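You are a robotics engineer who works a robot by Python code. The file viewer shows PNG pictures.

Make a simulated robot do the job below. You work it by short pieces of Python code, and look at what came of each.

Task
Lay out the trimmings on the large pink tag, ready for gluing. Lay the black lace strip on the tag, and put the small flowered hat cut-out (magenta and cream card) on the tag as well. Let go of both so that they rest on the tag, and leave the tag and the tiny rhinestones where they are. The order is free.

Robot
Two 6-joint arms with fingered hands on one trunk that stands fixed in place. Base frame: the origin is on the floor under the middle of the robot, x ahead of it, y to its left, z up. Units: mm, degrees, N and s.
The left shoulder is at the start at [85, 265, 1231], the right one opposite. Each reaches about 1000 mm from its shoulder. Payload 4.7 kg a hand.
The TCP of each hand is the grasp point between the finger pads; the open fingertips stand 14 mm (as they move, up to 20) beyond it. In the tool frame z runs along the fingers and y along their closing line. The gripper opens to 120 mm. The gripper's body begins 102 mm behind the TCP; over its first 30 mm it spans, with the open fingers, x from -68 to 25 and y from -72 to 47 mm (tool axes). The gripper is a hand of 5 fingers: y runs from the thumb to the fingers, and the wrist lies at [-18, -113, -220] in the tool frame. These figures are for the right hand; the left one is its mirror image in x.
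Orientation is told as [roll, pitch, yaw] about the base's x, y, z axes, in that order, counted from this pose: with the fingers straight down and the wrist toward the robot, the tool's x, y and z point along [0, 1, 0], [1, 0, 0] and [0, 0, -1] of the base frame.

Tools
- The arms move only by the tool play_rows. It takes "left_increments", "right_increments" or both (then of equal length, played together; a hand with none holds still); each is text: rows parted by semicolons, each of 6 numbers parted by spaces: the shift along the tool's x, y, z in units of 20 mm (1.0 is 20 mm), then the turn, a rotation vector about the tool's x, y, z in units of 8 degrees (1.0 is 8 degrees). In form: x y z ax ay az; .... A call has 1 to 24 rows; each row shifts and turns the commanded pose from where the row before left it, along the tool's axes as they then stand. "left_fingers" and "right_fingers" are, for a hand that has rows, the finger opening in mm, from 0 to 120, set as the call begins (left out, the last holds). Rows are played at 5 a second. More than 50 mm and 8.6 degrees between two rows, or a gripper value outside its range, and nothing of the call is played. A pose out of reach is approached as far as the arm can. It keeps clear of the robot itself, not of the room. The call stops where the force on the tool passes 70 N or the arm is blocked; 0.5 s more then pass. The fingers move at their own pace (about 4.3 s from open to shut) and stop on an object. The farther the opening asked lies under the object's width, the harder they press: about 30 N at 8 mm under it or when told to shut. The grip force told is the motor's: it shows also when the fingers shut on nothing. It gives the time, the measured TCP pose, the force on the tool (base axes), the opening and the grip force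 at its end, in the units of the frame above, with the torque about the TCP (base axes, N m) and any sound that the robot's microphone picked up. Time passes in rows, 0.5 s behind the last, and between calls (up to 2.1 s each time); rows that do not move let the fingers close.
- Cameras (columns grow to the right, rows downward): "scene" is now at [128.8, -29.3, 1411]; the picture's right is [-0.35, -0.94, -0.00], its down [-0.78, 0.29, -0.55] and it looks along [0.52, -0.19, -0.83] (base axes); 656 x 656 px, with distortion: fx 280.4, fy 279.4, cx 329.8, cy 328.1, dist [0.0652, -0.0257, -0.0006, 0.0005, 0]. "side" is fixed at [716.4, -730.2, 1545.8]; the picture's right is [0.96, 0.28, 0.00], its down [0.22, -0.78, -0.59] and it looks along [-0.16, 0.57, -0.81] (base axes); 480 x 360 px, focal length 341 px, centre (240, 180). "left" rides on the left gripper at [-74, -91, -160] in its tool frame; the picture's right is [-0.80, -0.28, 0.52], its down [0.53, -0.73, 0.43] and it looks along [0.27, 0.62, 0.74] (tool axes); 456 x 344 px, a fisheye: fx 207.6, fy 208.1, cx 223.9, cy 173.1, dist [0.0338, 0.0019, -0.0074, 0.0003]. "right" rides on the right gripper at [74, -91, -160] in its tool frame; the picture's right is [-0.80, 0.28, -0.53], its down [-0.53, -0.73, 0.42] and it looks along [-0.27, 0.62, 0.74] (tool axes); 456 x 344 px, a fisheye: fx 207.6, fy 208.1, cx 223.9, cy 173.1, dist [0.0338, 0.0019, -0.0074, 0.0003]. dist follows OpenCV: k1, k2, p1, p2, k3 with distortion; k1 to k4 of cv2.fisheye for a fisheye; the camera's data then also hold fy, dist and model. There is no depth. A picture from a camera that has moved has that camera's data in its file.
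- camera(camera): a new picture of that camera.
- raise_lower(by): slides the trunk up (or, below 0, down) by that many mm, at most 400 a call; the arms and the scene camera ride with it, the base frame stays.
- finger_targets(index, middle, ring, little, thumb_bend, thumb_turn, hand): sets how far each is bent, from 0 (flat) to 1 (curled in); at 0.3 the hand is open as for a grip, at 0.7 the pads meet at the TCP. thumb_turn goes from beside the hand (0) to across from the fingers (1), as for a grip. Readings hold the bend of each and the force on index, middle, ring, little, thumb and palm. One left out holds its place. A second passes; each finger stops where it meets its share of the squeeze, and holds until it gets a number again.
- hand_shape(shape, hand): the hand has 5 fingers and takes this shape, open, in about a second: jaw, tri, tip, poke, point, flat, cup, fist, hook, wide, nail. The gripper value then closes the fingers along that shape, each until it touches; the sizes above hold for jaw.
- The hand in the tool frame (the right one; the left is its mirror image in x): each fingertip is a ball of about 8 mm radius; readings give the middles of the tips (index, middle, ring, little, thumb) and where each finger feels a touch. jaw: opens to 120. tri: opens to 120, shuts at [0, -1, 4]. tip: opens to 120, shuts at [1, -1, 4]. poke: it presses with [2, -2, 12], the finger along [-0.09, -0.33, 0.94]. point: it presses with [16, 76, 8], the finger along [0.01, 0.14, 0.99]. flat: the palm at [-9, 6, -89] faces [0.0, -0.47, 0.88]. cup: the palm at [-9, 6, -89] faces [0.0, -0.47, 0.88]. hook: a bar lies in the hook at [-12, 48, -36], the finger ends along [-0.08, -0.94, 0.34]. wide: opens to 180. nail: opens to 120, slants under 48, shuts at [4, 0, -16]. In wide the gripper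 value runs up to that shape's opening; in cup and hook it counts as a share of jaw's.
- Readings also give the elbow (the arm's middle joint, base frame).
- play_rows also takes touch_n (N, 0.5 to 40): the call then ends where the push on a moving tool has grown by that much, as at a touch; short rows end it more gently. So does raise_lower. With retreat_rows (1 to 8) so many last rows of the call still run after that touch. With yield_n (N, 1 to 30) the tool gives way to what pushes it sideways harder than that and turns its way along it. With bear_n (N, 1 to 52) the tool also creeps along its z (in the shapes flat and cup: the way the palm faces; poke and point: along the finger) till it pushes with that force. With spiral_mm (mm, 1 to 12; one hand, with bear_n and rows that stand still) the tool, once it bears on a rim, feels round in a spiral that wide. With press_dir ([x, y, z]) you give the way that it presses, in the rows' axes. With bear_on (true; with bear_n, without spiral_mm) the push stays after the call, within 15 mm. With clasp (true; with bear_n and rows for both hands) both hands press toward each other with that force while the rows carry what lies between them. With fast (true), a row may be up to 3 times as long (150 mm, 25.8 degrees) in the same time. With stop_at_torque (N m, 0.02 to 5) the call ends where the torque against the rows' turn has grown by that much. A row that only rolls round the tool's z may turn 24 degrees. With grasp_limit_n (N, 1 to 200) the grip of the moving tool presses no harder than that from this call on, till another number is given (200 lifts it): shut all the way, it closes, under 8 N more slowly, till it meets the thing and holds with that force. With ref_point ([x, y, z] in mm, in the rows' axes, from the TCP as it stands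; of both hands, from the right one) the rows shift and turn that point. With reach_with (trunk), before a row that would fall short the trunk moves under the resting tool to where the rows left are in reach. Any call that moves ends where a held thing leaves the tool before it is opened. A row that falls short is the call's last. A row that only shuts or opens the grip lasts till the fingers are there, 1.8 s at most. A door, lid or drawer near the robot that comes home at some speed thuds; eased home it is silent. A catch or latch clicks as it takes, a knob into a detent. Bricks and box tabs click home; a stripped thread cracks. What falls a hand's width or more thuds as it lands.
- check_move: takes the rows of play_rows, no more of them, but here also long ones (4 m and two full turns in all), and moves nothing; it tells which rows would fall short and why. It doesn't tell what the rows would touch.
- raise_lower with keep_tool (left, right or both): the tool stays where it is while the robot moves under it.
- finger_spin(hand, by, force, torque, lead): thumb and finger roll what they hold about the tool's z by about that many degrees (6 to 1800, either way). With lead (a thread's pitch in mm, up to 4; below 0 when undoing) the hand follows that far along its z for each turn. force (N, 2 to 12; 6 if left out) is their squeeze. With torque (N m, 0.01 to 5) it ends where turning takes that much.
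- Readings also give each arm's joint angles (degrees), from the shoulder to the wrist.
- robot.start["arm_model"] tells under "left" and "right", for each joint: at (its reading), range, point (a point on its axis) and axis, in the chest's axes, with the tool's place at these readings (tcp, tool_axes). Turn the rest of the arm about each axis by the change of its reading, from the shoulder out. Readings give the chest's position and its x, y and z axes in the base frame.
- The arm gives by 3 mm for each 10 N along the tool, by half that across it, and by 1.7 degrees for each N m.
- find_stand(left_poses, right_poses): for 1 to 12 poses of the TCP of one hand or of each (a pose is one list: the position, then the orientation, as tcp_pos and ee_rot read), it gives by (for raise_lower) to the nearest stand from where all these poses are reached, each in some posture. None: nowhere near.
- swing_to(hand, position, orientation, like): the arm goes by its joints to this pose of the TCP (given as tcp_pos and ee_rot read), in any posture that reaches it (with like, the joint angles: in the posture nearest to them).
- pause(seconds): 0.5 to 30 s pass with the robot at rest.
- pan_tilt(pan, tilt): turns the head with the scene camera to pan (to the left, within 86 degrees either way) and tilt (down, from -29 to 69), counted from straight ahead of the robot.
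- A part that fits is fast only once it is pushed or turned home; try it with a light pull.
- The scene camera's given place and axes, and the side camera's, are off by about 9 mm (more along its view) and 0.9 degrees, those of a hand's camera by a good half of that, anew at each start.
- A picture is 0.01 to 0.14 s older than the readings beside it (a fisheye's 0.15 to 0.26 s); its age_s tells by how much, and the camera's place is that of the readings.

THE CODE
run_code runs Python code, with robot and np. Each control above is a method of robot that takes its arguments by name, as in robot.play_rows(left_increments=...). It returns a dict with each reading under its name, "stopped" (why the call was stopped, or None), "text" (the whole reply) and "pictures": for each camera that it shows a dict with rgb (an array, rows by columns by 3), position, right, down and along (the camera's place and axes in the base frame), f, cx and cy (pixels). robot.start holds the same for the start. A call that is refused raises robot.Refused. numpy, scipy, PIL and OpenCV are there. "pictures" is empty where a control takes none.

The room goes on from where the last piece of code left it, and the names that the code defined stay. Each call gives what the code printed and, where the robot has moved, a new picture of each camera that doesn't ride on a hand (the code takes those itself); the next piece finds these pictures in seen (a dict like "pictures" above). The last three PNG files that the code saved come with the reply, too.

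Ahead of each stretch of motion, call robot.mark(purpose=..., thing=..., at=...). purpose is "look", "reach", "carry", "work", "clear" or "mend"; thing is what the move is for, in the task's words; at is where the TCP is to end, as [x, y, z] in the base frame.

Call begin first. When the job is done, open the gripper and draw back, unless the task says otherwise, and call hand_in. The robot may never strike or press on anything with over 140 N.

Request:
begin()

```text
The code runs in /workdir/runs/start0.
clock: 0.0
left_tcp_pos: [729.1, 265.4, 956.6]
left_ee_rot: [0.1, 0.1, 0.0]
left_ft_force: [-0.5, -0.3, 0.4]
left_moment: [0.0, 0.01, -0.01]
left_grip_width: 119.4
left_grip_force: 0.0
left_shape: jaw
left_bend: [0.3, 0.3, 0.3, 0.3, 0.3, 0.97]
left_finger forces: [0.0, 0.1, 0.0, 0.0, 0.0, 0.0]
left_fingertips: [[-6.5, 68.0, 4.0], [13.1, 67.9, 5.3], [32.9, 68.9, -0.4], [50.9, 66.8, -21.6], [0.0, -68.7, 2.5]]
left_joint angles: [41.6, 17.7, 0.0, 102.1, 14.6, -104.8, 14.4]
left_elbow: [393.9, 354.7, 949.1]
right_tcp_pos: [420.2, -485.9, 936.1]
right_ee_rot: [0.1, 0.1, 0.0]
right_ft_force: [0.8, -0.6, 0.3]
right_moment: [-0.01, 0.02, 0.03]
right_grip_width: 119.5
right_grip_force: 0.0
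right_shape: jaw
right_bend: [0.3, 0.3, 0.3, 0.3, 0.3, 0.97]
right_finger forces: [0.1, 0.1, 0.1, 0.0, 0.0, 0.0]
right_fingertips: [[7.1, 67.2, 4.6], [-12.7, 67.3, 5.7], [-32.2, 69.1, 1.0], [-50.9, 67.3, -22.3], [0.5, -69.1, 2.6]]
right_joint angles: [-23.1, 99.1, 0.0, 137.8, 43.5, -45.7, 65.4]
right_elbow: [67.4, -688.8, 1289.5]
trunk travel left (down, up): [-702.0, 238.0]
chest position: [4.3, -1.4, 1226.2]
chest axes: [[1.0, -0.0002, -0.0034], [0.0002, 1.0, 0.0014], [0.0034, -0.0014, 1.0]]
head pan, tilt: [-20.3, 56.3]
at 0 s; pictures: scene, side
```

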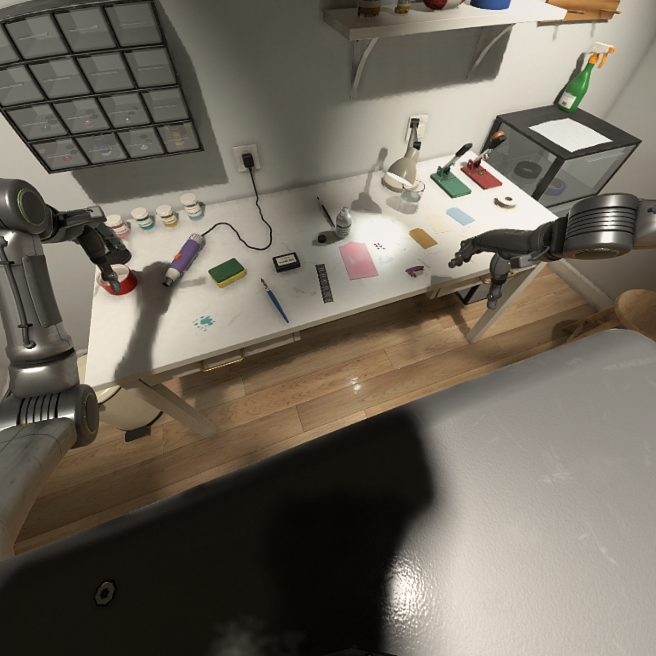

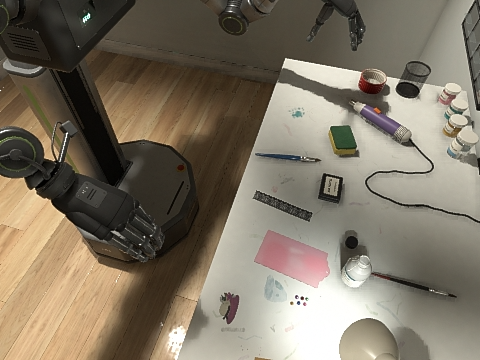

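```python
from PIL import Image
import cv2
S=robot.start
print(S.keys())
P=S['pictures']
for k,v in P.items():
    print(k,{a:b for a,b in v.items() if a!='rgb'})
def crop(p,box,s,name):
    im=Image.fromarray(np.array(p['rgb']).astype(np.uint8)).crop(box)
    im=im.resize((im.width*s,im.height*s),Image.BICUBIC); im.save(name)
crop(P['scene'],(290,200,450,320),7,'a.png')
crop(P['side'],(200,170,380,350),6,'b.png')
r=robot.camera(camera='right')
print(r['text'])
pr=r['pictures']['right']
print({a:b for a,b in pr.items() if a!='rgb'})
crop(pr,(0,0,456,344),2,'c.png')
print(S['arm_model'])
```

```text
dict_keys(['stopped', 'text', 'clock', 'left_tcp_pos', 'left_ee_rot', 'left_ft_force', 'left_moment', 'left_grip_width', 'left_grip_force', 'left_shape', 'left_bend', 'left_finger forces', 'left_fingertips', 'left_joint angles', 'left_elbow', 'right_tcp_pos', 'right_ee_rot', 'right_ft_force', 'right_moment', 'right_grip_width', 'right_grip_force', 'right_shape', 'right_bend', 'right_finger forces', 'right_fingertips', 'right_joint angles', 'right_elbow', 'trunk travel left (down, up)', 'chest position', 'chest axes', 'head pan, tilt', 'pictures', 'arm_model'])
scene {'position': array([ 128.8,  -29.3, 1411. ]), 'right': array([-3.467e-01, -9.380e-01, -1.000e-04]), 'down': array([-0.7823,  0.2892, -0.5516]), 'along': array([ 0.5175, -0.1912, -0.8341]), 'f': 280.4, 'cx': 329.8, 'cy': 328.1, 'fy': 279.4, 'dist': array([ 0.0652, -0.0257, -0.0006,  0.0005,  0.    ]), 'model': 'radial', 'age_s': 0.04}
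right {'position': array([ 329.6, -411.4, 1095.8]), 'right': array([ 0.2797, -0.804 ,  0.5248]), 'down': array([-0.7334, -0.5317, -0.4237]), 'along': array([ 0.6196, -0.2664, -0.7383]), 'f': 207.6, 'cx': 223.9, 'cy': 173.1, 'fy': 208.1, 'dist': array([ 0.0338,  0.0019, -0.0074,  0.0003]), 'model': 'fisheye', 'age_s': 0.185}
left {'position': array([ 638.9,  192.1, 1116.9]), 'right': array([-0.2795, -0.8035, -0.5256]), 'down': array([-0.7337,  0.5318, -0.4229]), 'along': array([ 0.6194,  0.2675, -0.7381]), 'f': 207.6, 'cx': 223.9, 'cy': 173.1, 'fy': 208.1, 'dist': array([ 0.0338,  0.0019, -0.0074,  0.0003]), 'model': 'fisheye', 'age_s': 0.208}
side {'position': array([ 716.4, -730.2, 1545.8]), 'right': array([0.9609, 0.2769, 0.    ]), 'down': array([ 0.2236, -0.7759, -0.5899]), 'along': array([-0.1633,  0.5669, -0.8075]), 'f': 340.6, 'cx': 240.0, 'cy': 180.0, 'age_s': 0.039}
taken
{'position': array([ 329.6, -411.4, 1095.8]), 'right': array([ 0.2797, -0.804 ,  0.5248]), 'down': array([-0.7334, -0.5317, -0.4237]), 'along': array([ 0.6196, -0.2664, -0.7383]), 'f': 207.6, 'cx': 223.9, 'cy': 173.1, 'fy': 208.1, 'dist': array([ 0.0338,  0.0019, -0.0074,  0.0003]), 'model': 'fisheye', 'age_s': 0.185}
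{'left': {'at': [41.61, 17.68, 0.0, 102.11, 14.63, -104.85, 14.4], 'range': [[-66.0, 170.0], [-23.0, 147.0], [0.0, 0.0], [2.0, 144.0], [-164.0, 164.0], [-115.0, 115.0], [-172.0, 172.0]], 'point': [[65.9, 193.0, 0.3], [80.7, 266.9, 5.6], [166.0, 296.1, -85.3], [389.3, 358.0, -276.8], [477.0, 338.9, -214.4], [607.6, 286.0, -43.3], [640.9, 285.9, -87.0]], 'axis': [[0.001, -0.9557, -0.2942], [0.7456, -0.1954, 0.6372], [0.0, 0.0, 0.0], [0.0067, -0.9538, -0.3003], [-0.5891, 0.2389, -0.7719], [-0.1976, -0.9689, -0.1491], [-0.6064, 0.0013, 0.7952]], 'slides': [False, False, False, False, False, False, False], 'tcp': [722.3, 267.7, -262.9], 'tool_axes': [[-0.0001, 1.0, -0.0017], [1.0, 0.0001, 0.0058], [0.0058, -0.0017, -1.0]]}, 'right': {'at': [-23.14, 99.1, 0.0, 137.83, 43.47, -45.73, 65.37], 'range': [[-66.0, 170.0], [-23.0, 147.0], [0.0, 0.0], [2.0, 144.0], [-164.0, 164.0], [-115.0, 115.0], [-172.0, 172.0]], 'point': [[65.9, -189.6, 0.8], [57.1, -264.6, 2.6], [49.9, -390.6, 24.4], [63.0, -688.4, 63.2], [152.8, -644.7, 18.7], [299.0, -500.4, -64.6], [332.3, -500.5, -108.4]], 'axis': [[-0.001, -0.9549, 0.2968], [-0.9208, 0.1166, 0.3721], [0.0, 0.0, 0.0], [0.386, 0.1358, 0.9125], [0.6596, 0.6508, -0.3759], [0.7238, -0.4153, 0.551], [0.6055, -0.0008, -0.7959]], 'slides': [False, False, False, False, False, False, False], 'tcp': [413.4, -482.8, -284.4], 'tool_axes': [[-0.0007, 1.0, -0.0015], [1.0, 0.0007, 0.0046], [0.0046, -0.0015, -1.0]]}}
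at 0 s; pictures: a.png, b.png, c.png
```

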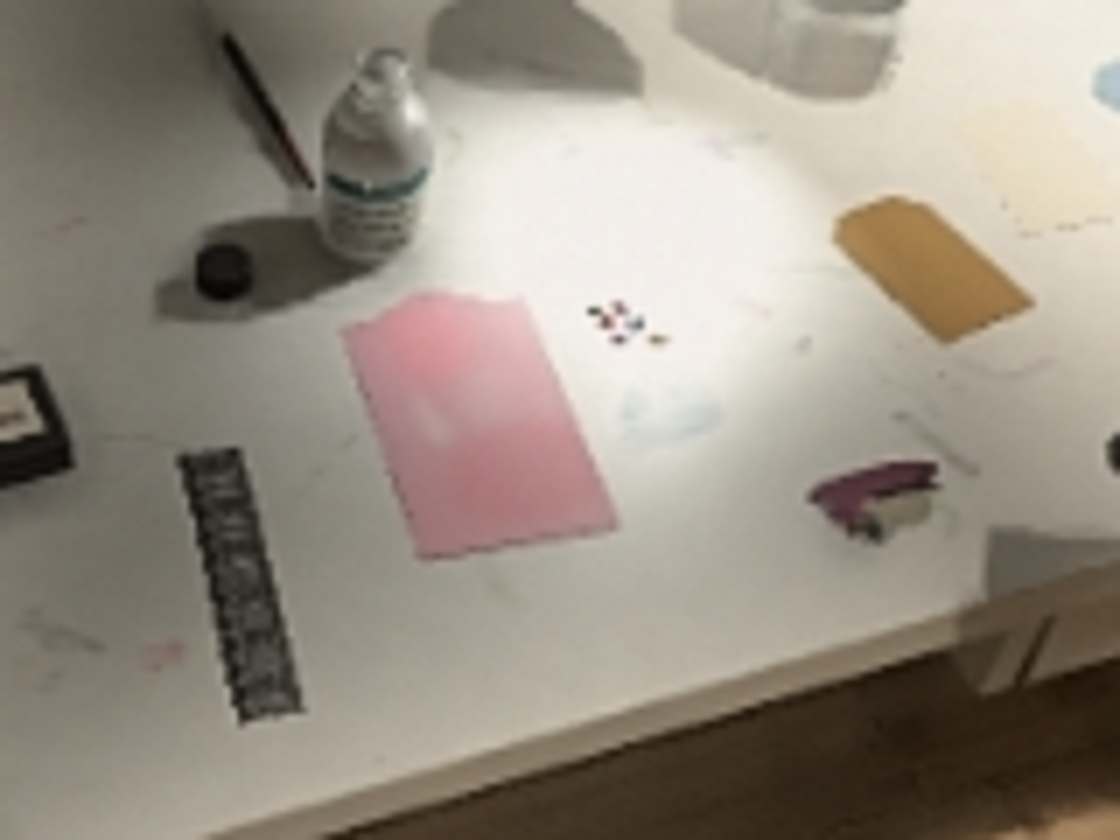

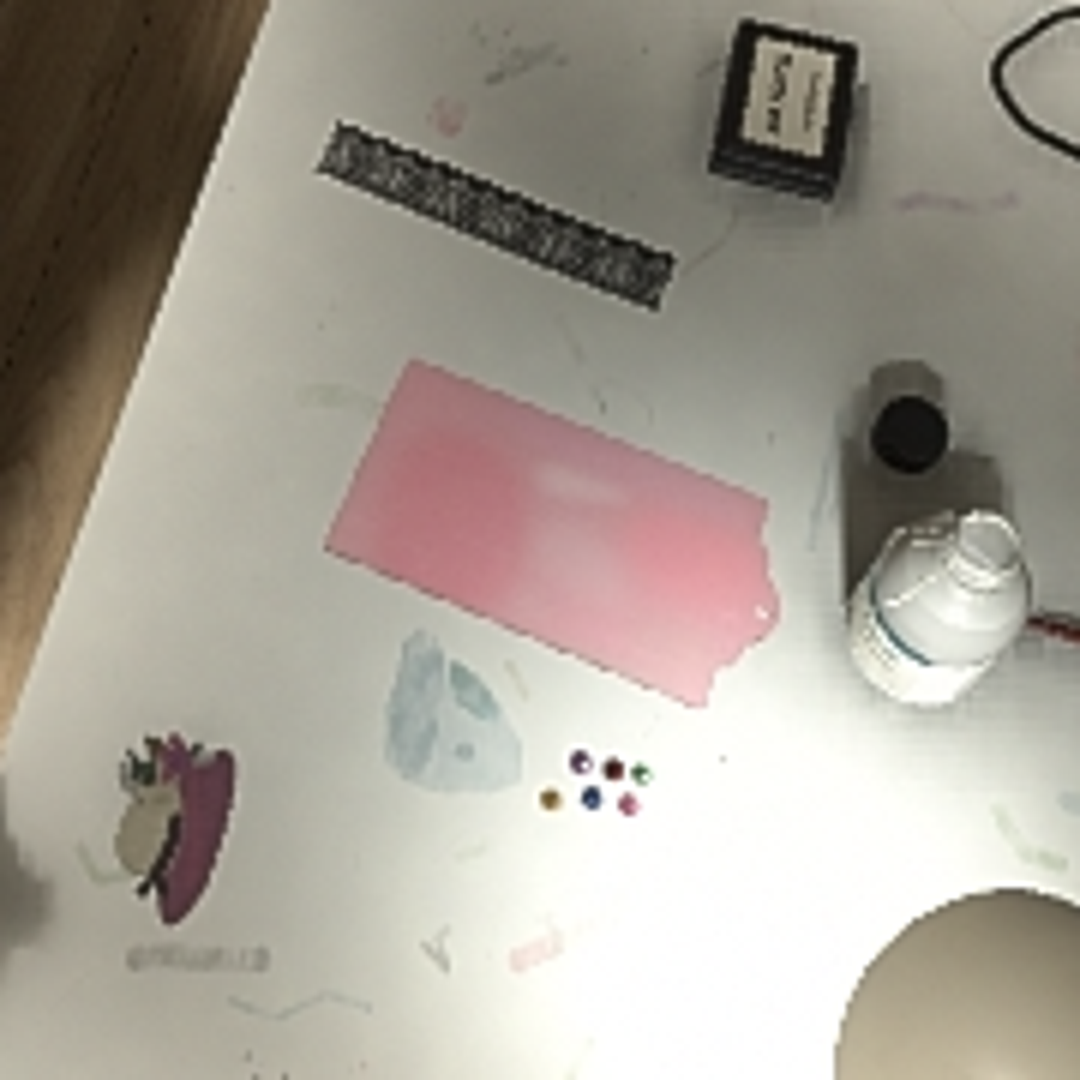

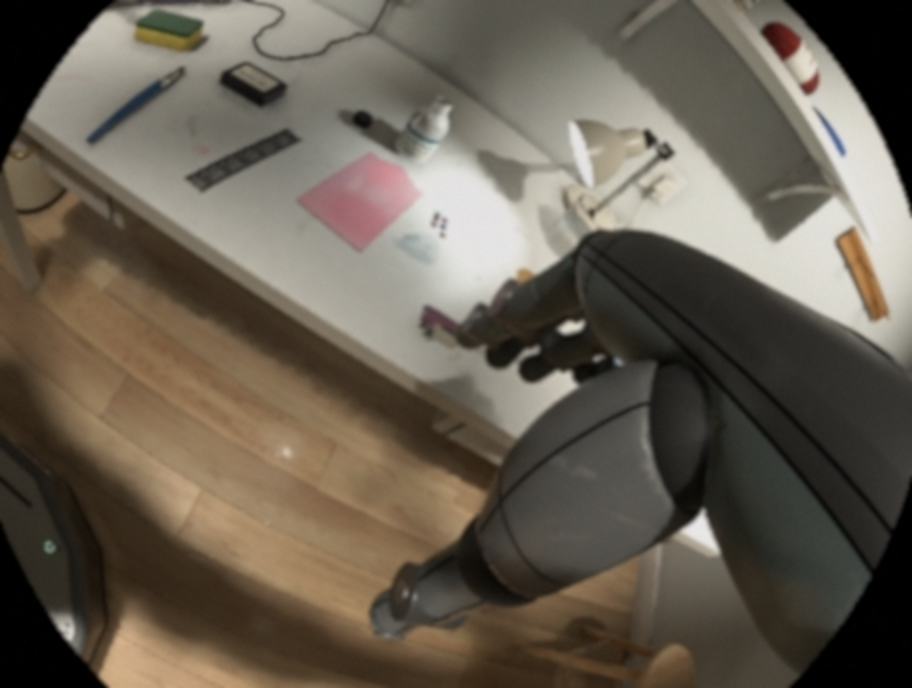

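```python
def KD(p):
    return np.array([[p['f'],0,p['cx']],[0,p.get('fy',p['f']),p['cy']],[0,0,1.]])
def Rm(p):
    R=np.array([p['right'],p['down'],p['along']],float)
    u,s,vt=np.linalg.svd(R); return u@vt
def ray(p,u,v):
    K=KD(p); pt=np.array([[[u,v]]],float)
    m=p.get('model')
    if m=='fisheye': n=cv2.fisheye.undistortPoints(pt,K,np.array(p['dist'],float))[0,0]
    elif m=='radial': n=cv2.undistortPoints(pt,K,np.array(p['dist'],float))[0,0]
    else: n=np.array([(u-p['cx'])/p['f'],(v-p['cy'])/p['f']])
    d=Rm(p).T@np.array([n[0],n[1],1]); return np.array(p['position'],float),d/np.linalg.norm(d)
def proj(p,X):
    X=np.atleast_2d(np.array(X,float)); c=(X-p['position'])@Rm(p).T
    K=KD(p); m=p.get('model')
    if m=='fisheye': return cv2.fisheye.projectPoints(c[None],np.zeros(3),np.zeros(3),K,np.array(p['dist'],float))[0][0]
    return cv2.projectPoints(c,np.zeros(3),np.zeros(3),K,np.array(p['dist'],float) if m=='radial' else np.zeros(5))[0][:,0]
def onz(p,u,v,z):
    o,d=ray(p,u,v); return o+d*(z-o[2])/d[2]
def tri(rs):
    A=np.zeros((3,3));b=np.zeros(3)
    for o,d in rs:
        M=np.eye(3)-np.outer(d,d);A+=M;b+=M@o
    X=np.linalg.solve(A,b)
    return X,[round(float(np.linalg.norm(np.cross(X-o,d))),1) for o,d in rs]
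np.set_printoptions(precision=1,suppress=True)
sc=lambda x,y:(290+x/7-.5,200+y/7-.5)
sd=lambda x,y:(200+x/6-.5,170+y/6-.5)
rc=lambda x,y:(x/2-.5,y/2-.5)
pts={'tag nl':((420,560),(413,358),(298,201)),'tag nr':((621,527),(324,547),(361,250)),
'tag fl':((341,330),(768,501),(371,152)),'tag fr':((524,298),(704,708),(423,195)),
'lace nl':((240,724),(340,122),(187,179)),'lace nr':((303,711),(318,170),(199,192)),
'lace fl':((178,457),(677,256),(289,128)),'lace fr':((241,447),(657,310),(300,140)),
'gold':((657,340),(551,798),(444,234))}
for k,(a,b,c) in pts.items():
    rs=[ray(P['scene'],*sc(*a)),ray(P['side'],*sd(*b)),ray(pr,*rc(*c))]
    print(k,*tri(rs),'|',*tri(rs[:2]),'|',*tri(rs[1:]))
l=robot.camera(camera='left')['pictures']['left']
crop(l,(0,0,456,344),2,'c.png')
```

```text
tag nl [ 675.2 -302.6  757.3] [8.6, 6.3, 3.6] | [ 676.2 -303.7  760.2] [7.2, 7.2] | [ 671.5 -303.9  754.6] [2.4, 2.4]
tag nr [ 661.7 -396.2  758.9] [8.6, 8.3, 2.1] | [ 662.3 -397.1  760.4] [8.3, 8.3] | [ 657.4 -398.5  758.4] [4.0, 4.0]
tag fl [ 831.8 -324.5  757.8] [6.3, 8.0, 2.8] | [ 832.3 -326.1  757.6] [7.0, 7.0] | [ 828.5 -326.5  757.3] [4.9, 4.9]
tag fr [ 820.4 -418.7  757.3] [8.3, 7.9, 1.6] | [ 820.4 -419.4  758.8] [8.0, 8.0] | [ 816.1 -421.   756.6] [3.7, 3.7]
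lace nl [ 612.2 -193.3  760. ] [8.7, 5.0, 5.9] | [ 614.7 -195.5  763.2] [6.1, 6.1] | [ 609.4 -191.5  753.6] [2.4, 2.4]
lace nr [ 608.2 -219.3  759.9] [9.7, 6.9, 8.6] | [ 612.  -223.3  762.6] [6.7, 6.7] | [ 605.8 -215.   749.6] [4.9, 4.9]
lace fl [ 775.5 -220.   759. ] [5.9, 6.1, 3.5] | [ 776.5 -222.   759.8] [5.7, 5.7] | [ 773.3 -220.5  756.5] [3.9, 3.9]
lace fr [ 770.4 -247.4  758. ] [7.1, 7.3, 7.5] | [ 772.5 -251.8  759.8] [5.8, 5.8] | [ 769.8 -244.7  751.1] [5.9, 5.9]
gold [ 770.7 -469.3  758.2] [9.0, 8.8, 0.9] | [ 770.6 -468.8  757.5] [8.9, 8.9] | [ 765.5 -472.8  760.7] [3.7, 3.7]
at 0 s; pictures: c.png
```

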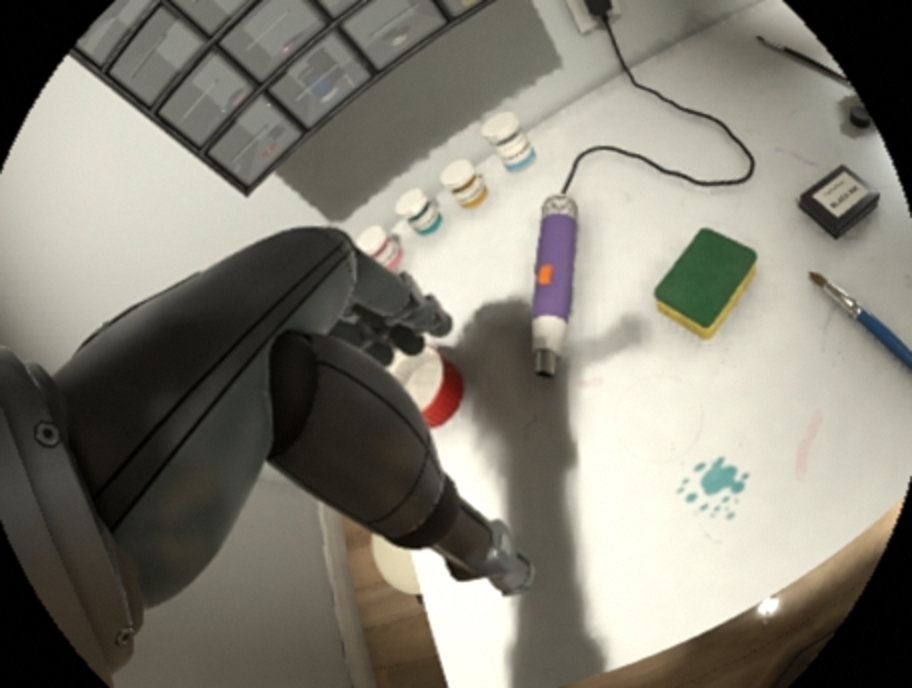

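```python
from PIL import ImageDraw
def topdown(p,xr,yr,z,s=3,grid=50):
    # image up = +x, right = -y
    xs=np.arange(xr[1],xr[0],-1/s); ys=np.arange(yr[1],yr[0],-1/s)
    XX,YY=np.meshgrid(xs,ys,indexing='ij')
    uv=proj(p,np.c_[XX.ravel(),YY.ravel(),np.full(XX.size,z)]).reshape(*XX.shape,2).astype(np.float32)
    im=Image.fromarray(cv2.remap(np.array(p['rgb']).astype(np.uint8),uv[...,0],uv[...,1],cv2.INTER_CUBIC))
    d=ImageDraw.Draw(im,'RGBA')
    if grid:
        for x in range(int(np.ceil(xr[0]/grid))*grid,int(xr[1]),grid):
            r=(xr[1]-x)*s; d.line([(0,r),(im.width,r)],fill=(0,120,255,70)); d.text((2,r),str(x),fill=(255,0,0))
        for y in range(int(np.ceil(yr[0]/grid))*grid,int(yr[1]),grid):
            c=(yr[1]-y)*s; d.line([(c,0),(c,im.height)],fill=(0,120,255,70)); d.text((c,2),str(y),fill=(255,0,0))
    return im
topdown(P['side'],(520,980),(-650,-100),757,2).save('a.png')
topdown(P['scene'],(520,980),(-650,-100),757,2).save('b.png')
topdown(pr,(520,980),(-650,-100),757,2).save('c.png')
```

```text
at 0 s; pictures: a.png, b.png, c.png
```

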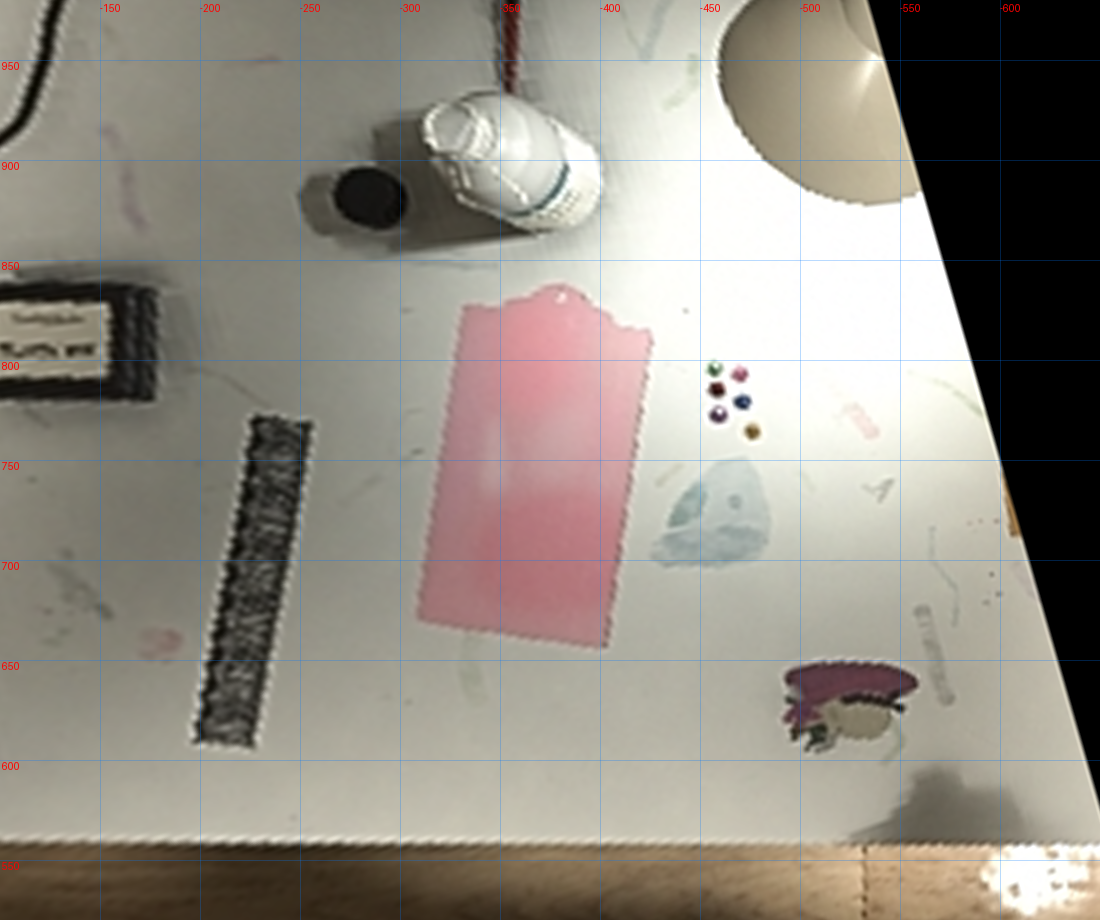

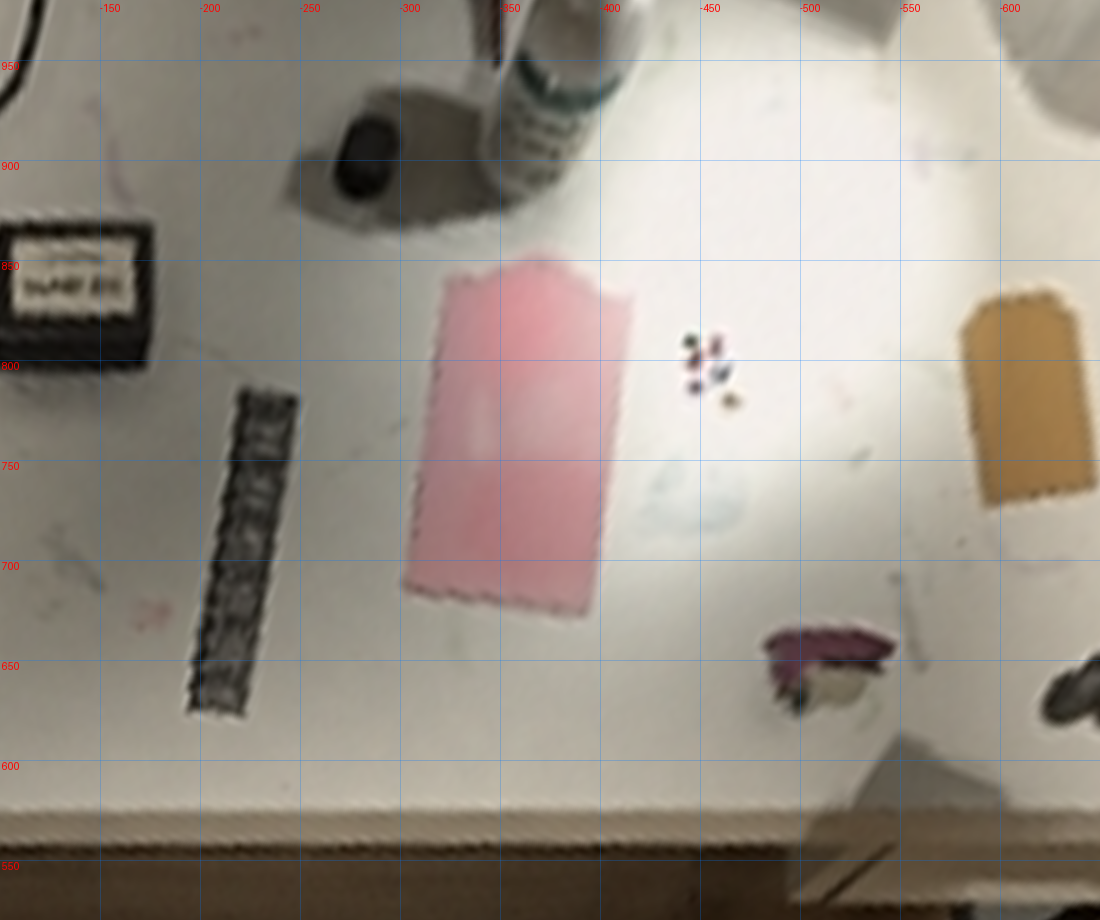

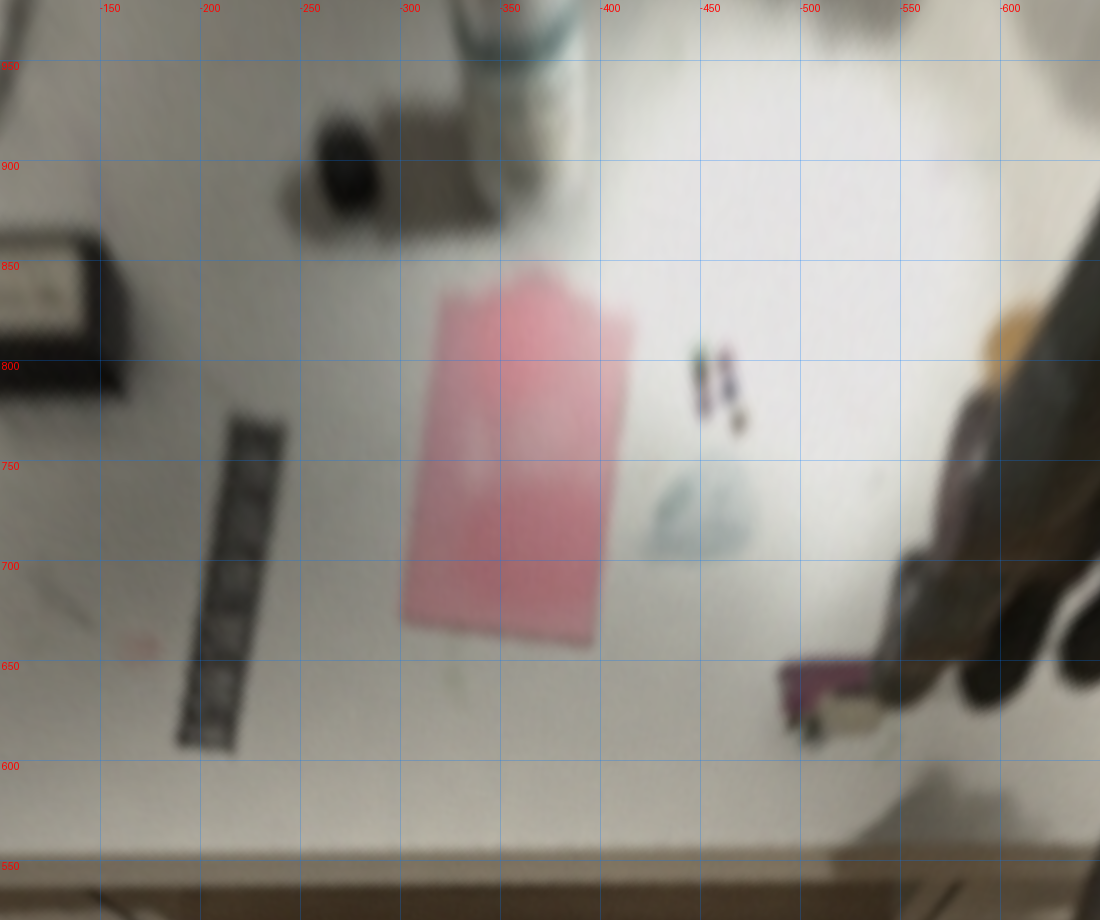

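```python
from scipy.spatial.transform import Rotation as Rot, Slerp
im=Image.fromarray(np.array(P['side']['rgb']).astype(np.uint8)).crop((245,183,320,228)); im.resize((75*14,45*14),Image.LANCZOS).save('a.png')
im=Image.fromarray(np.array(P['side']['rgb']).astype(np.uint8)).crop((205,283,255,333)); im.resize((50*16,50*16),Image.LANCZOS).save('b.png')
crop(P['scene'],(300,100,560,320),4,'c.png')
print('bottle top',tri([ray(P['scene'],*sc(382,62)),ray(P['side'],*sd(987,540)),ray(pr,*rc(442,102))]))
print('lamp',tri([ray(P['scene'],400,177),ray(P['side'],369,350),ray(pr,*rc(585,152))]))
R0=np.array([[0,1,0],[1,0,0],[0,0,-1.]]).T
def Rof(rpy): return Rot.from_euler('xyz',rpy,degrees=True).as_matrix()@R0
def rpy(R): return Rot.from_matrix(R@R0.T).as_euler('xyz',degrees=True)
for yaw in (-10,80):
    print(yaw,robot.find_stand(right_poses=[[625,-207,765,0,0,yaw],[690,-218,765,0,0,yaw],[830,-345,930,0,0,yaw],[690,-330,765,0,0,yaw]])['text'])
print(robot.find_stand(right_poses=[[630,-522,745,0,0,0],[730,-380,745,0,0,82]])['text'])
```

```text
bottle top (array([ 895.4, -365. ,  852.8]), [4.3, 8.1, 4.7])
lamp (array([ 899.3, -559.6,  920. ]), [7.4, 9.9, 7.3])
-10 by: 0.0
80 by: None
by: -200.0
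at 0 s; pictures: scene, side, a.png, b.png, c.png
```

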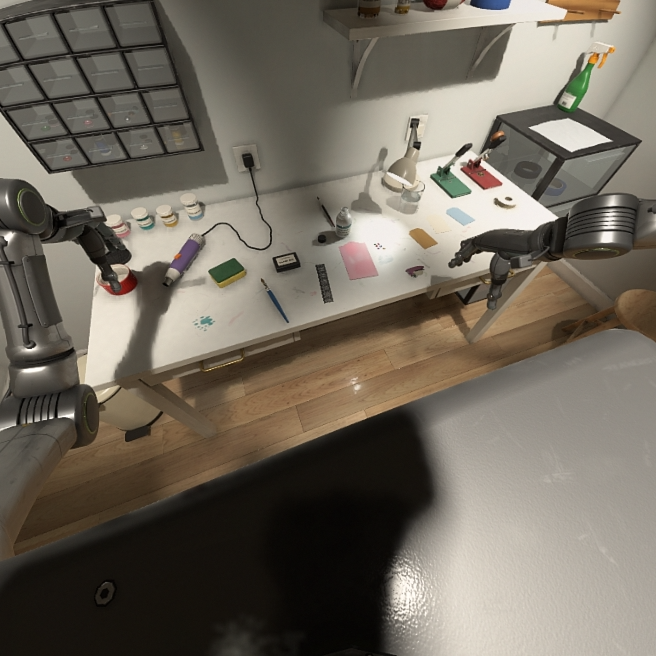

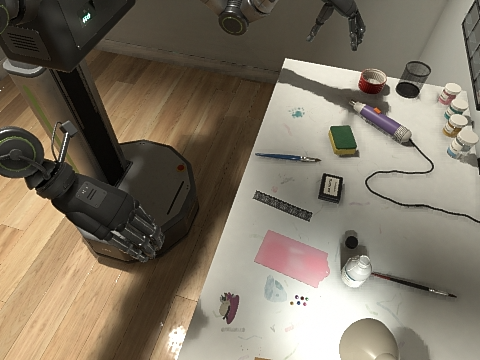

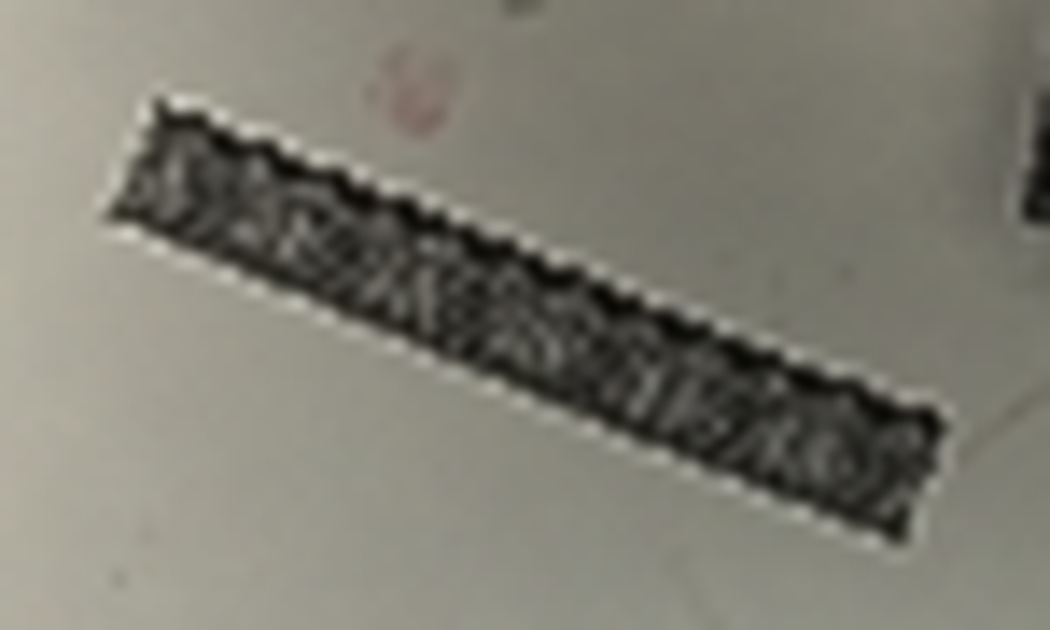

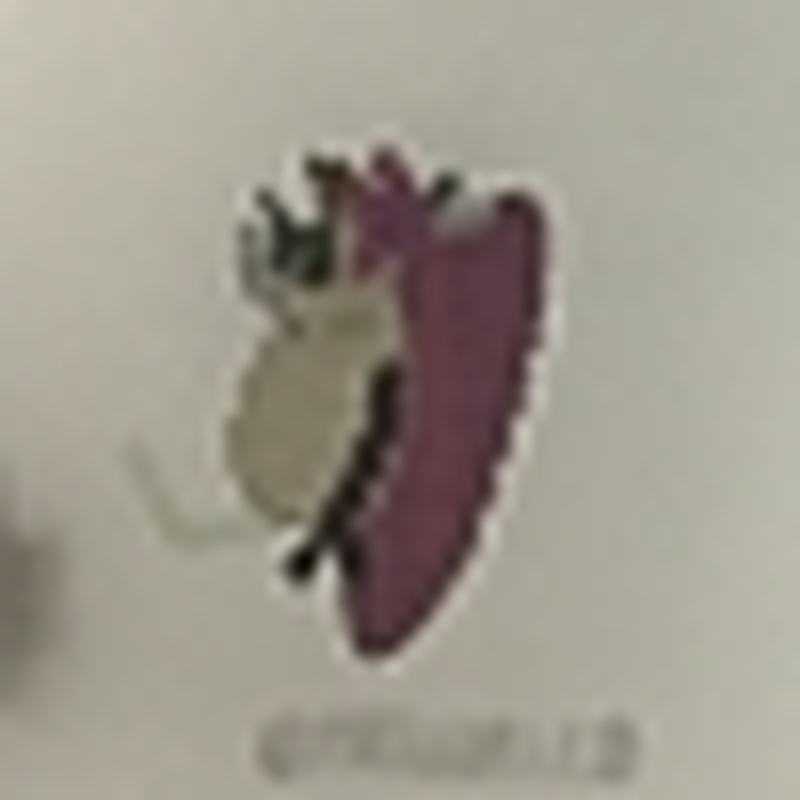

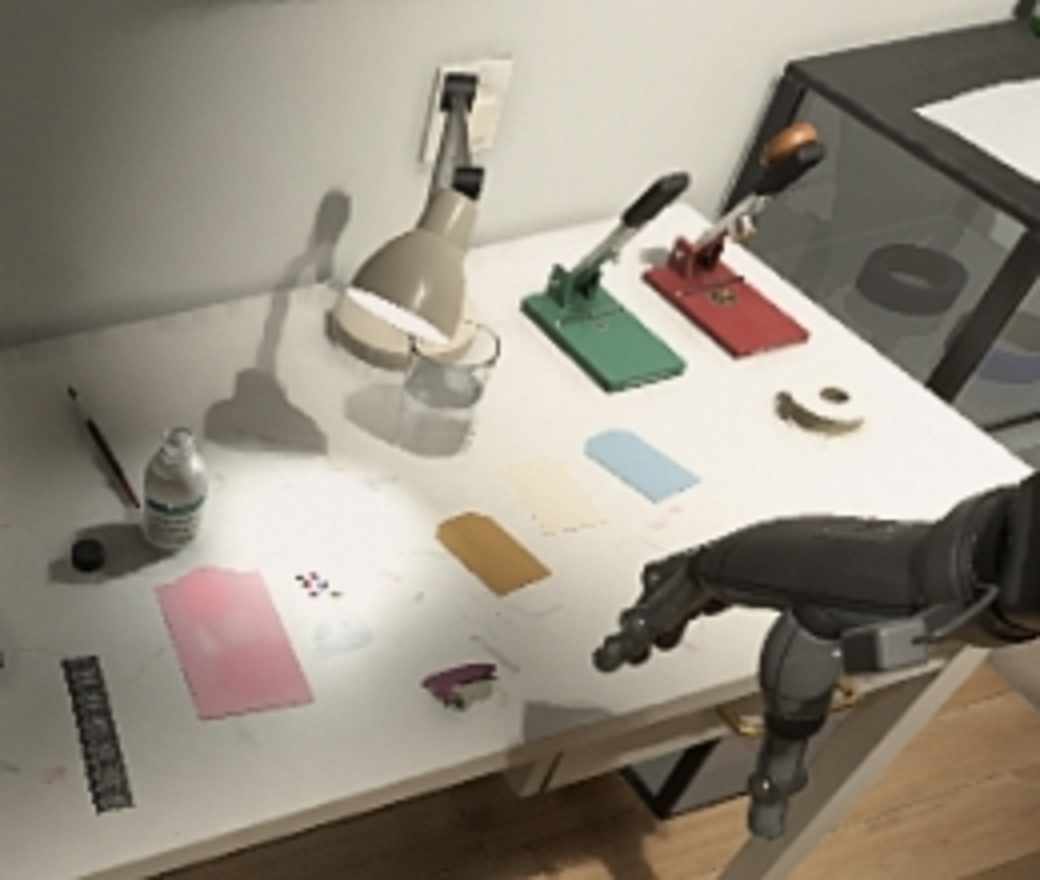

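```python
last=dict(S)
def pose(r=None):
    r=r or last
    return np.array(r['right_tcp_pos'],float),Rof(r['right_ee_rot'])
def rows_from(poses,start=None):
    p,R=start or pose(); out=[]
    for q,Q in poses:
        d=R.T@(np.array(q)-p)/20; a=Rot.from_matrix(R.T@Q).as_rotvec(degrees=True)/8
        out.append(np.r_[d,a]); p,R=np.array(q,float),Q
    return np.array(out)
def txt(rows): return '; '.join(' '.join('%.4f'%v for v in r) for r in rows)
def ease(n):
    t=np.arange(1,n+1)/n; return 0.35*t+0.65*(3*t**2-2*t**3)
from math import comb
def bez(ctrl,Q,n,start=None,lin=False):
    p,R=start or pose(); C=[p]+[np.array(c,float) for c in ctrl]; m=len(C)-1
    sl=Slerp([0,1],Rot.from_matrix([R,Q]))
    ts=np.arange(1,n+1)/n if lin else np.clip(ease(n),0,1)
    return [(sum(comb(m,i)*t**i*(1-t)**(m-i)*C[i] for i in range(m+1)),sl(t).as_matrix()) for t in ts]
def show(r):
    print('stopped:',r['stopped'],'clock',r.get('clock'))
    for k,v in r.items():
        if k.startswith('right_') or 'sound' in k or k=='chest position': print(' ',k,v)
    print(' ',[l for l in r['text'].split('\n') if not l.startswith(('left_','right_','chest','head','trunk','clock'))])
def play(rows,**kw):
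    global last
    r=robot.play_rows(right_increments=txt(rows),**kw); last=r; show(r); return r
rw=rows_from(bez([[570,-330,930],[632,-208,825]],Rof([0,0,80.5]),14))
print(np.linalg.norm(rw[:,:3],axis=1)*20,np.linalg.norm(rw[:,3:],axis=1)*8)
print(robot.check_move(right_increments=txt(rw))['text'])
test=[([632,-208,825],Rof([0,0,80.5])),([632,-208,750],Rof([0,0,80.5])),([740,-230,900],Rof([0,0,80.5])),([815,-345,900],Rot.from_euler('y',-20,degrees=True).as_matrix()@Rof([0,0,81.5])),([690,-330,760],Rof([0,0,81.5]))]
print(robot.check_move(right_increments=txt(rows_from(test)))['text'])
test=[([630,-522,750],Rof([0,0,0])),([700,-375,750],Rof([0,0,82])),([730,-380,750],Rof([0,0,82])),([750,-335,750],Rof([0,0,82]))]
print(robot.check_move(right_increments=txt(rows_from(test)))['text'])
```

```text
[14.8 21.8 27.2 31.1 33.6 34.8 35.  34.1 32.5 30.  26.8 22.7 17.8 11.9] [2.8 4.1 5.3 6.2 6.9 7.4 7.6 7.6 7.4 6.9 6.2 5.3 4.1 2.8]
every row is in reach
right fingertips at the last pose, as now bent (base frame): [[633.0, -139.0, 823.0], [653.0, -142.0, 822.0], [673.0, -145.0, 827.0], [690.0, -150.0, 849.0], [618.0, -275.0, 824.0]]
every row is in reach
right fingertips at the last pose, as now bent (base frame): [[691.0, -261.0, 758.0], [710.0, -264.0, 757.0], [730.0, -266.0, 762.0], [748.0, -271.0, 784.0], [677.0, -398.0, 759.0]]
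every row is in reach
right fingertips at the last pose, as now bent (base frame): [[750.0, -266.0, 748.0], [770.0, -269.0, 747.0], [790.0, -271.0, 752.0], [807.0, -275.0, 774.0], [738.0, -403.0, 749.0]]
at 0 s; pictures: scene, side
```

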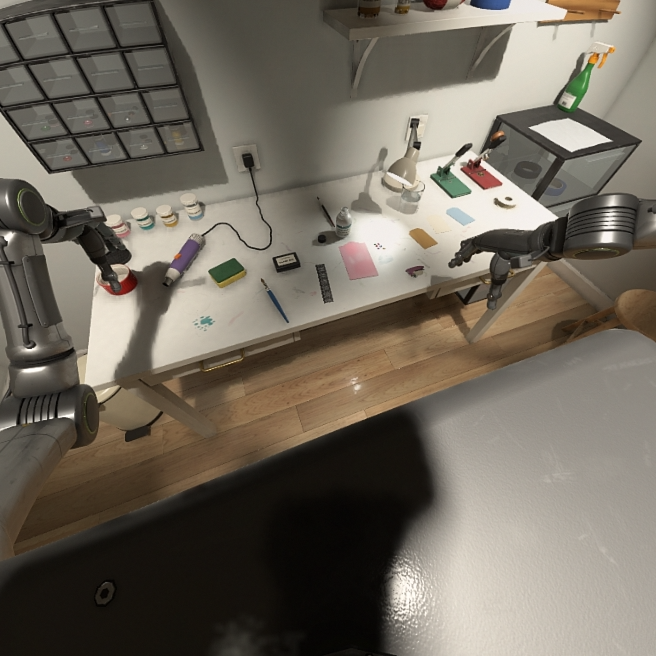

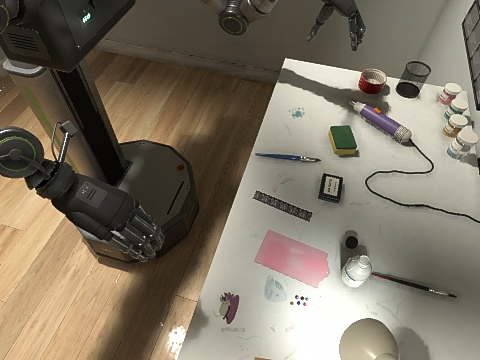

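```python
robot.mark(purpose='reach',thing='black lace strip',at=[632,-208,825])
r=play(rw)
h1=robot.camera(camera='right')['pictures']['right']
crop(h1,(0,0,456,344),3,'a.png')
topdown(h1,(560,860),(-450,-150),757,3.5).save('b.png')
```

```text
stopped: None clock 4.0
  right_tcp_pos [629.0, -208.1, 826.2]
  right_ee_rot [-0.2, 0.3, 80.7]
  right_ft_force [-0.3, -0.5, 0.3]
  right_moment [0.02, -0.04, 0.05]
  right_grip_width 119.8
  right_grip_force 0.1
  right_shape jaw
  right_bend [0.3, 0.3, 0.3, 0.3, 0.3, 0.97]
  right_finger forces [0.0, 0.0, 0.0, 0.0, 0.0, 0.0]
  right_fingertips [[7.1, 67.2, 4.6], [-12.7, 67.3, 5.7], [-32.2, 69.1, 1.0], [-50.9, 67.3, -22.3], [0.5, -69.1, 2.6]]
  right_joint angles [32.1, 17.2, 0.0, 92.3, 55.8, -104.5, -54.6]
  right_elbow [335.2, -367.0, 899.7]
  chest position [5.4, -0.6, 1225.8]
  ["right joints allow a turn about the tool's z of: [110.0, -20.0]"]
at 4 s; pictures: scene, side, a.png, b.png
```

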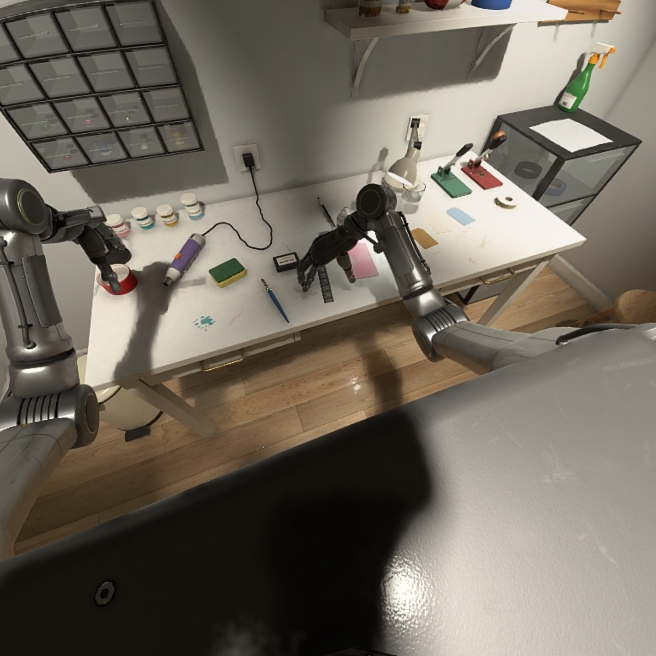

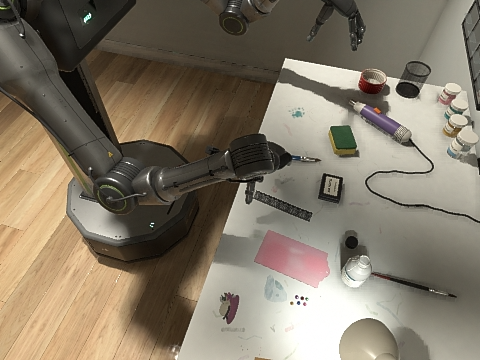

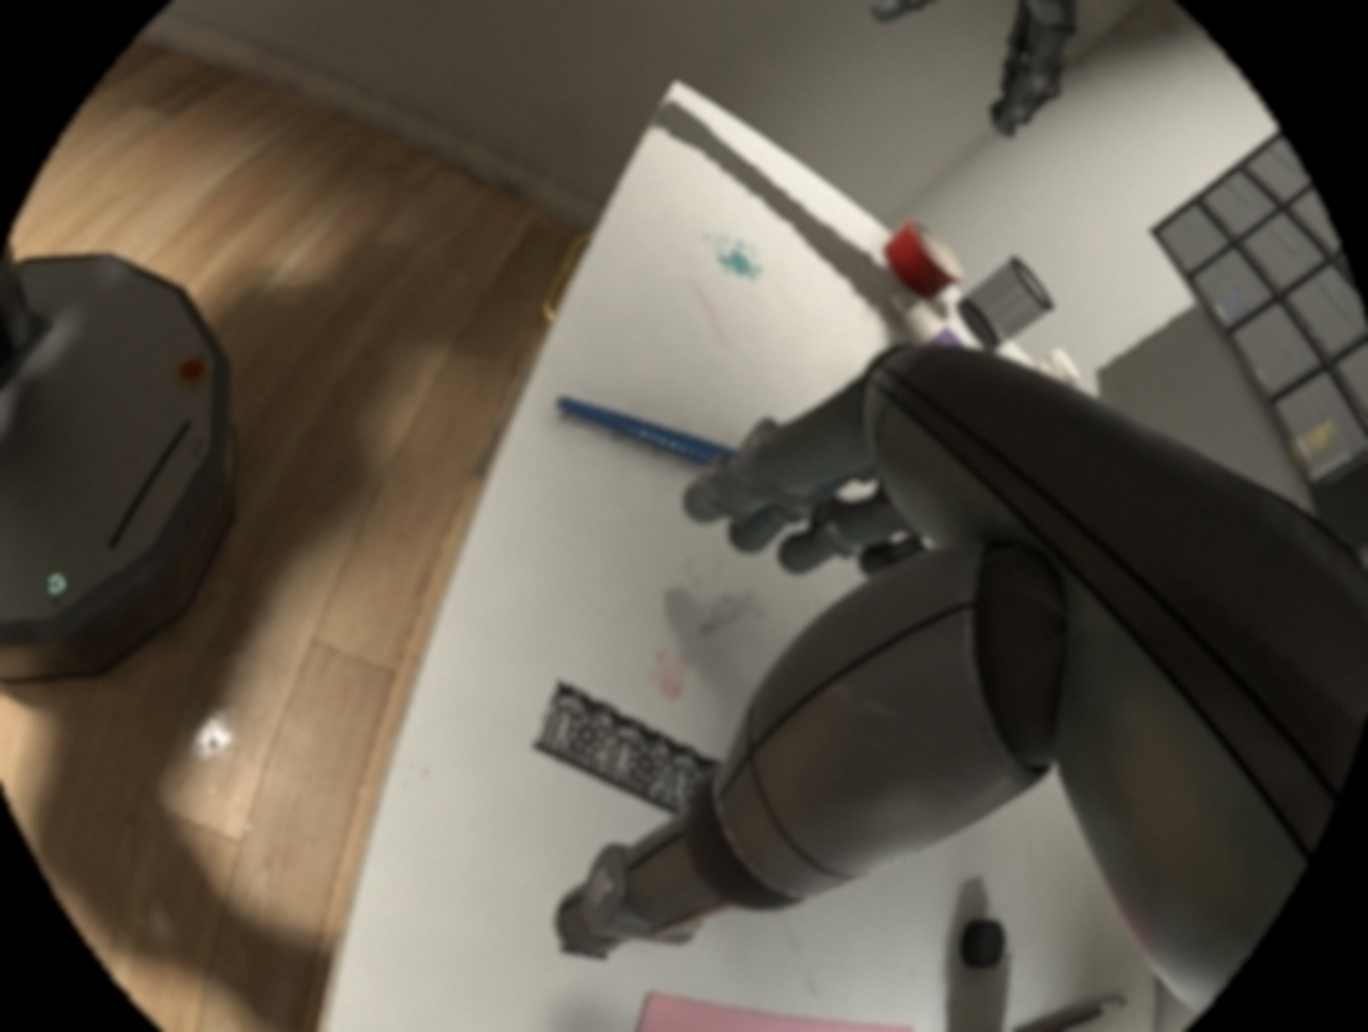

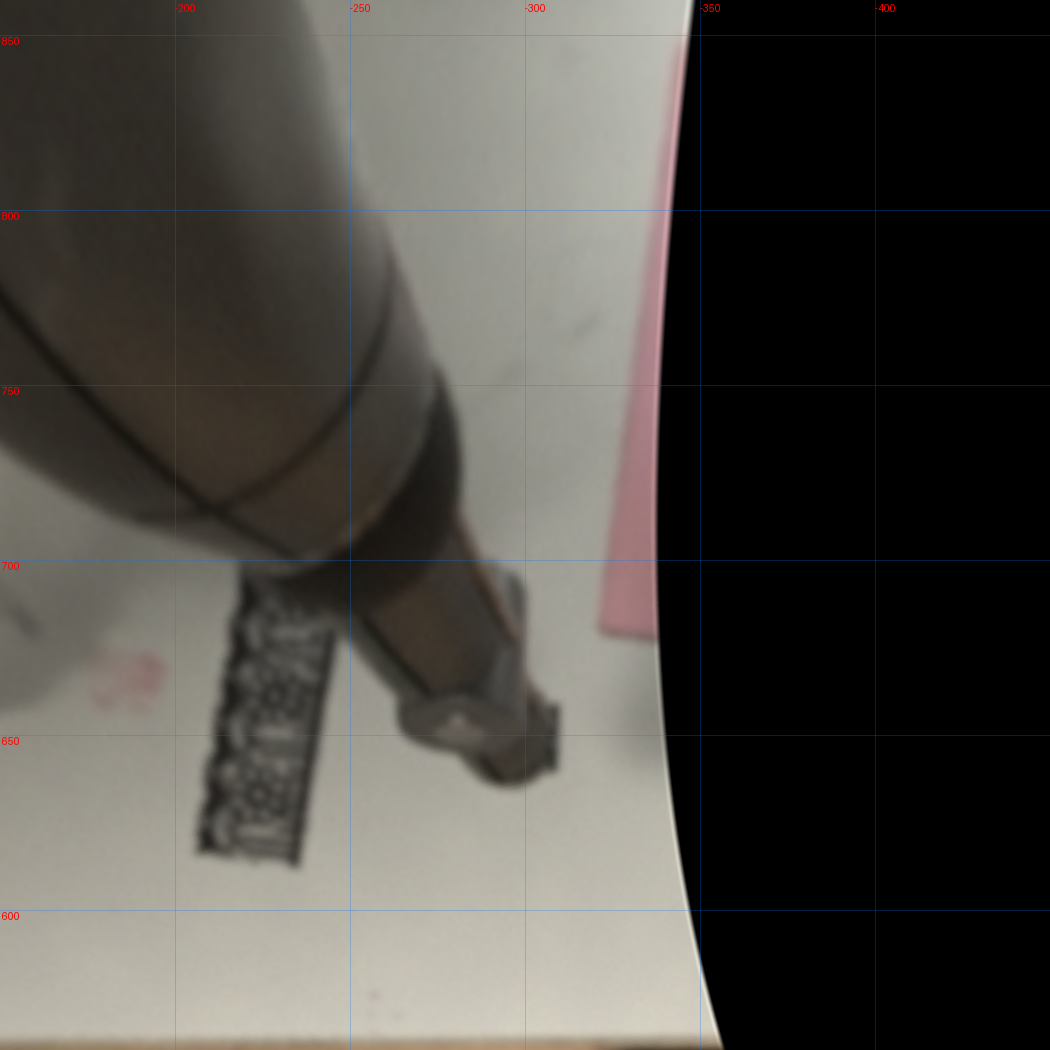

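```python
s1=seen; r1=last
def tipsW(r):
    p,R=pose(r); return p+np.array(r['right_fingertips'])@R.T
def mark_img(p,box,s,X,name,rad=None):
    im=Image.fromarray(np.array(p['rgb']).astype(np.uint8)).crop(box); im=im.resize((im.width*s,im.height*s),Image.BICUBIC)
    d=ImageDraw.Draw(im)
    for x,uv in zip(X,proj(p,X)):
        u,v=(uv[0]+.5-box[0])*s,(uv[1]+.5-box[1])*s
        rr=3 if rad is None else rad*p['f']/np.linalg.norm(x-p['position'])*s
        d.ellipse([u-rr,v-rr,u+rr,v+rr],outline=(255,0,0)); d.point((u,v),fill=(255,0,0))
    im.save(name)
mark_img(h1,(160,130,320,344),5,tipsW(r1),'a.png',8)
mark_img(s1['side'],(225,150,325,240),10,tipsW(r1),'b.png',8)
mark_img(s1['scene'],(270,230,390,330),9,tipsW(r1),'c.png',8)
```

```text
at 4 s; pictures: a.png, b.png, c.png
```

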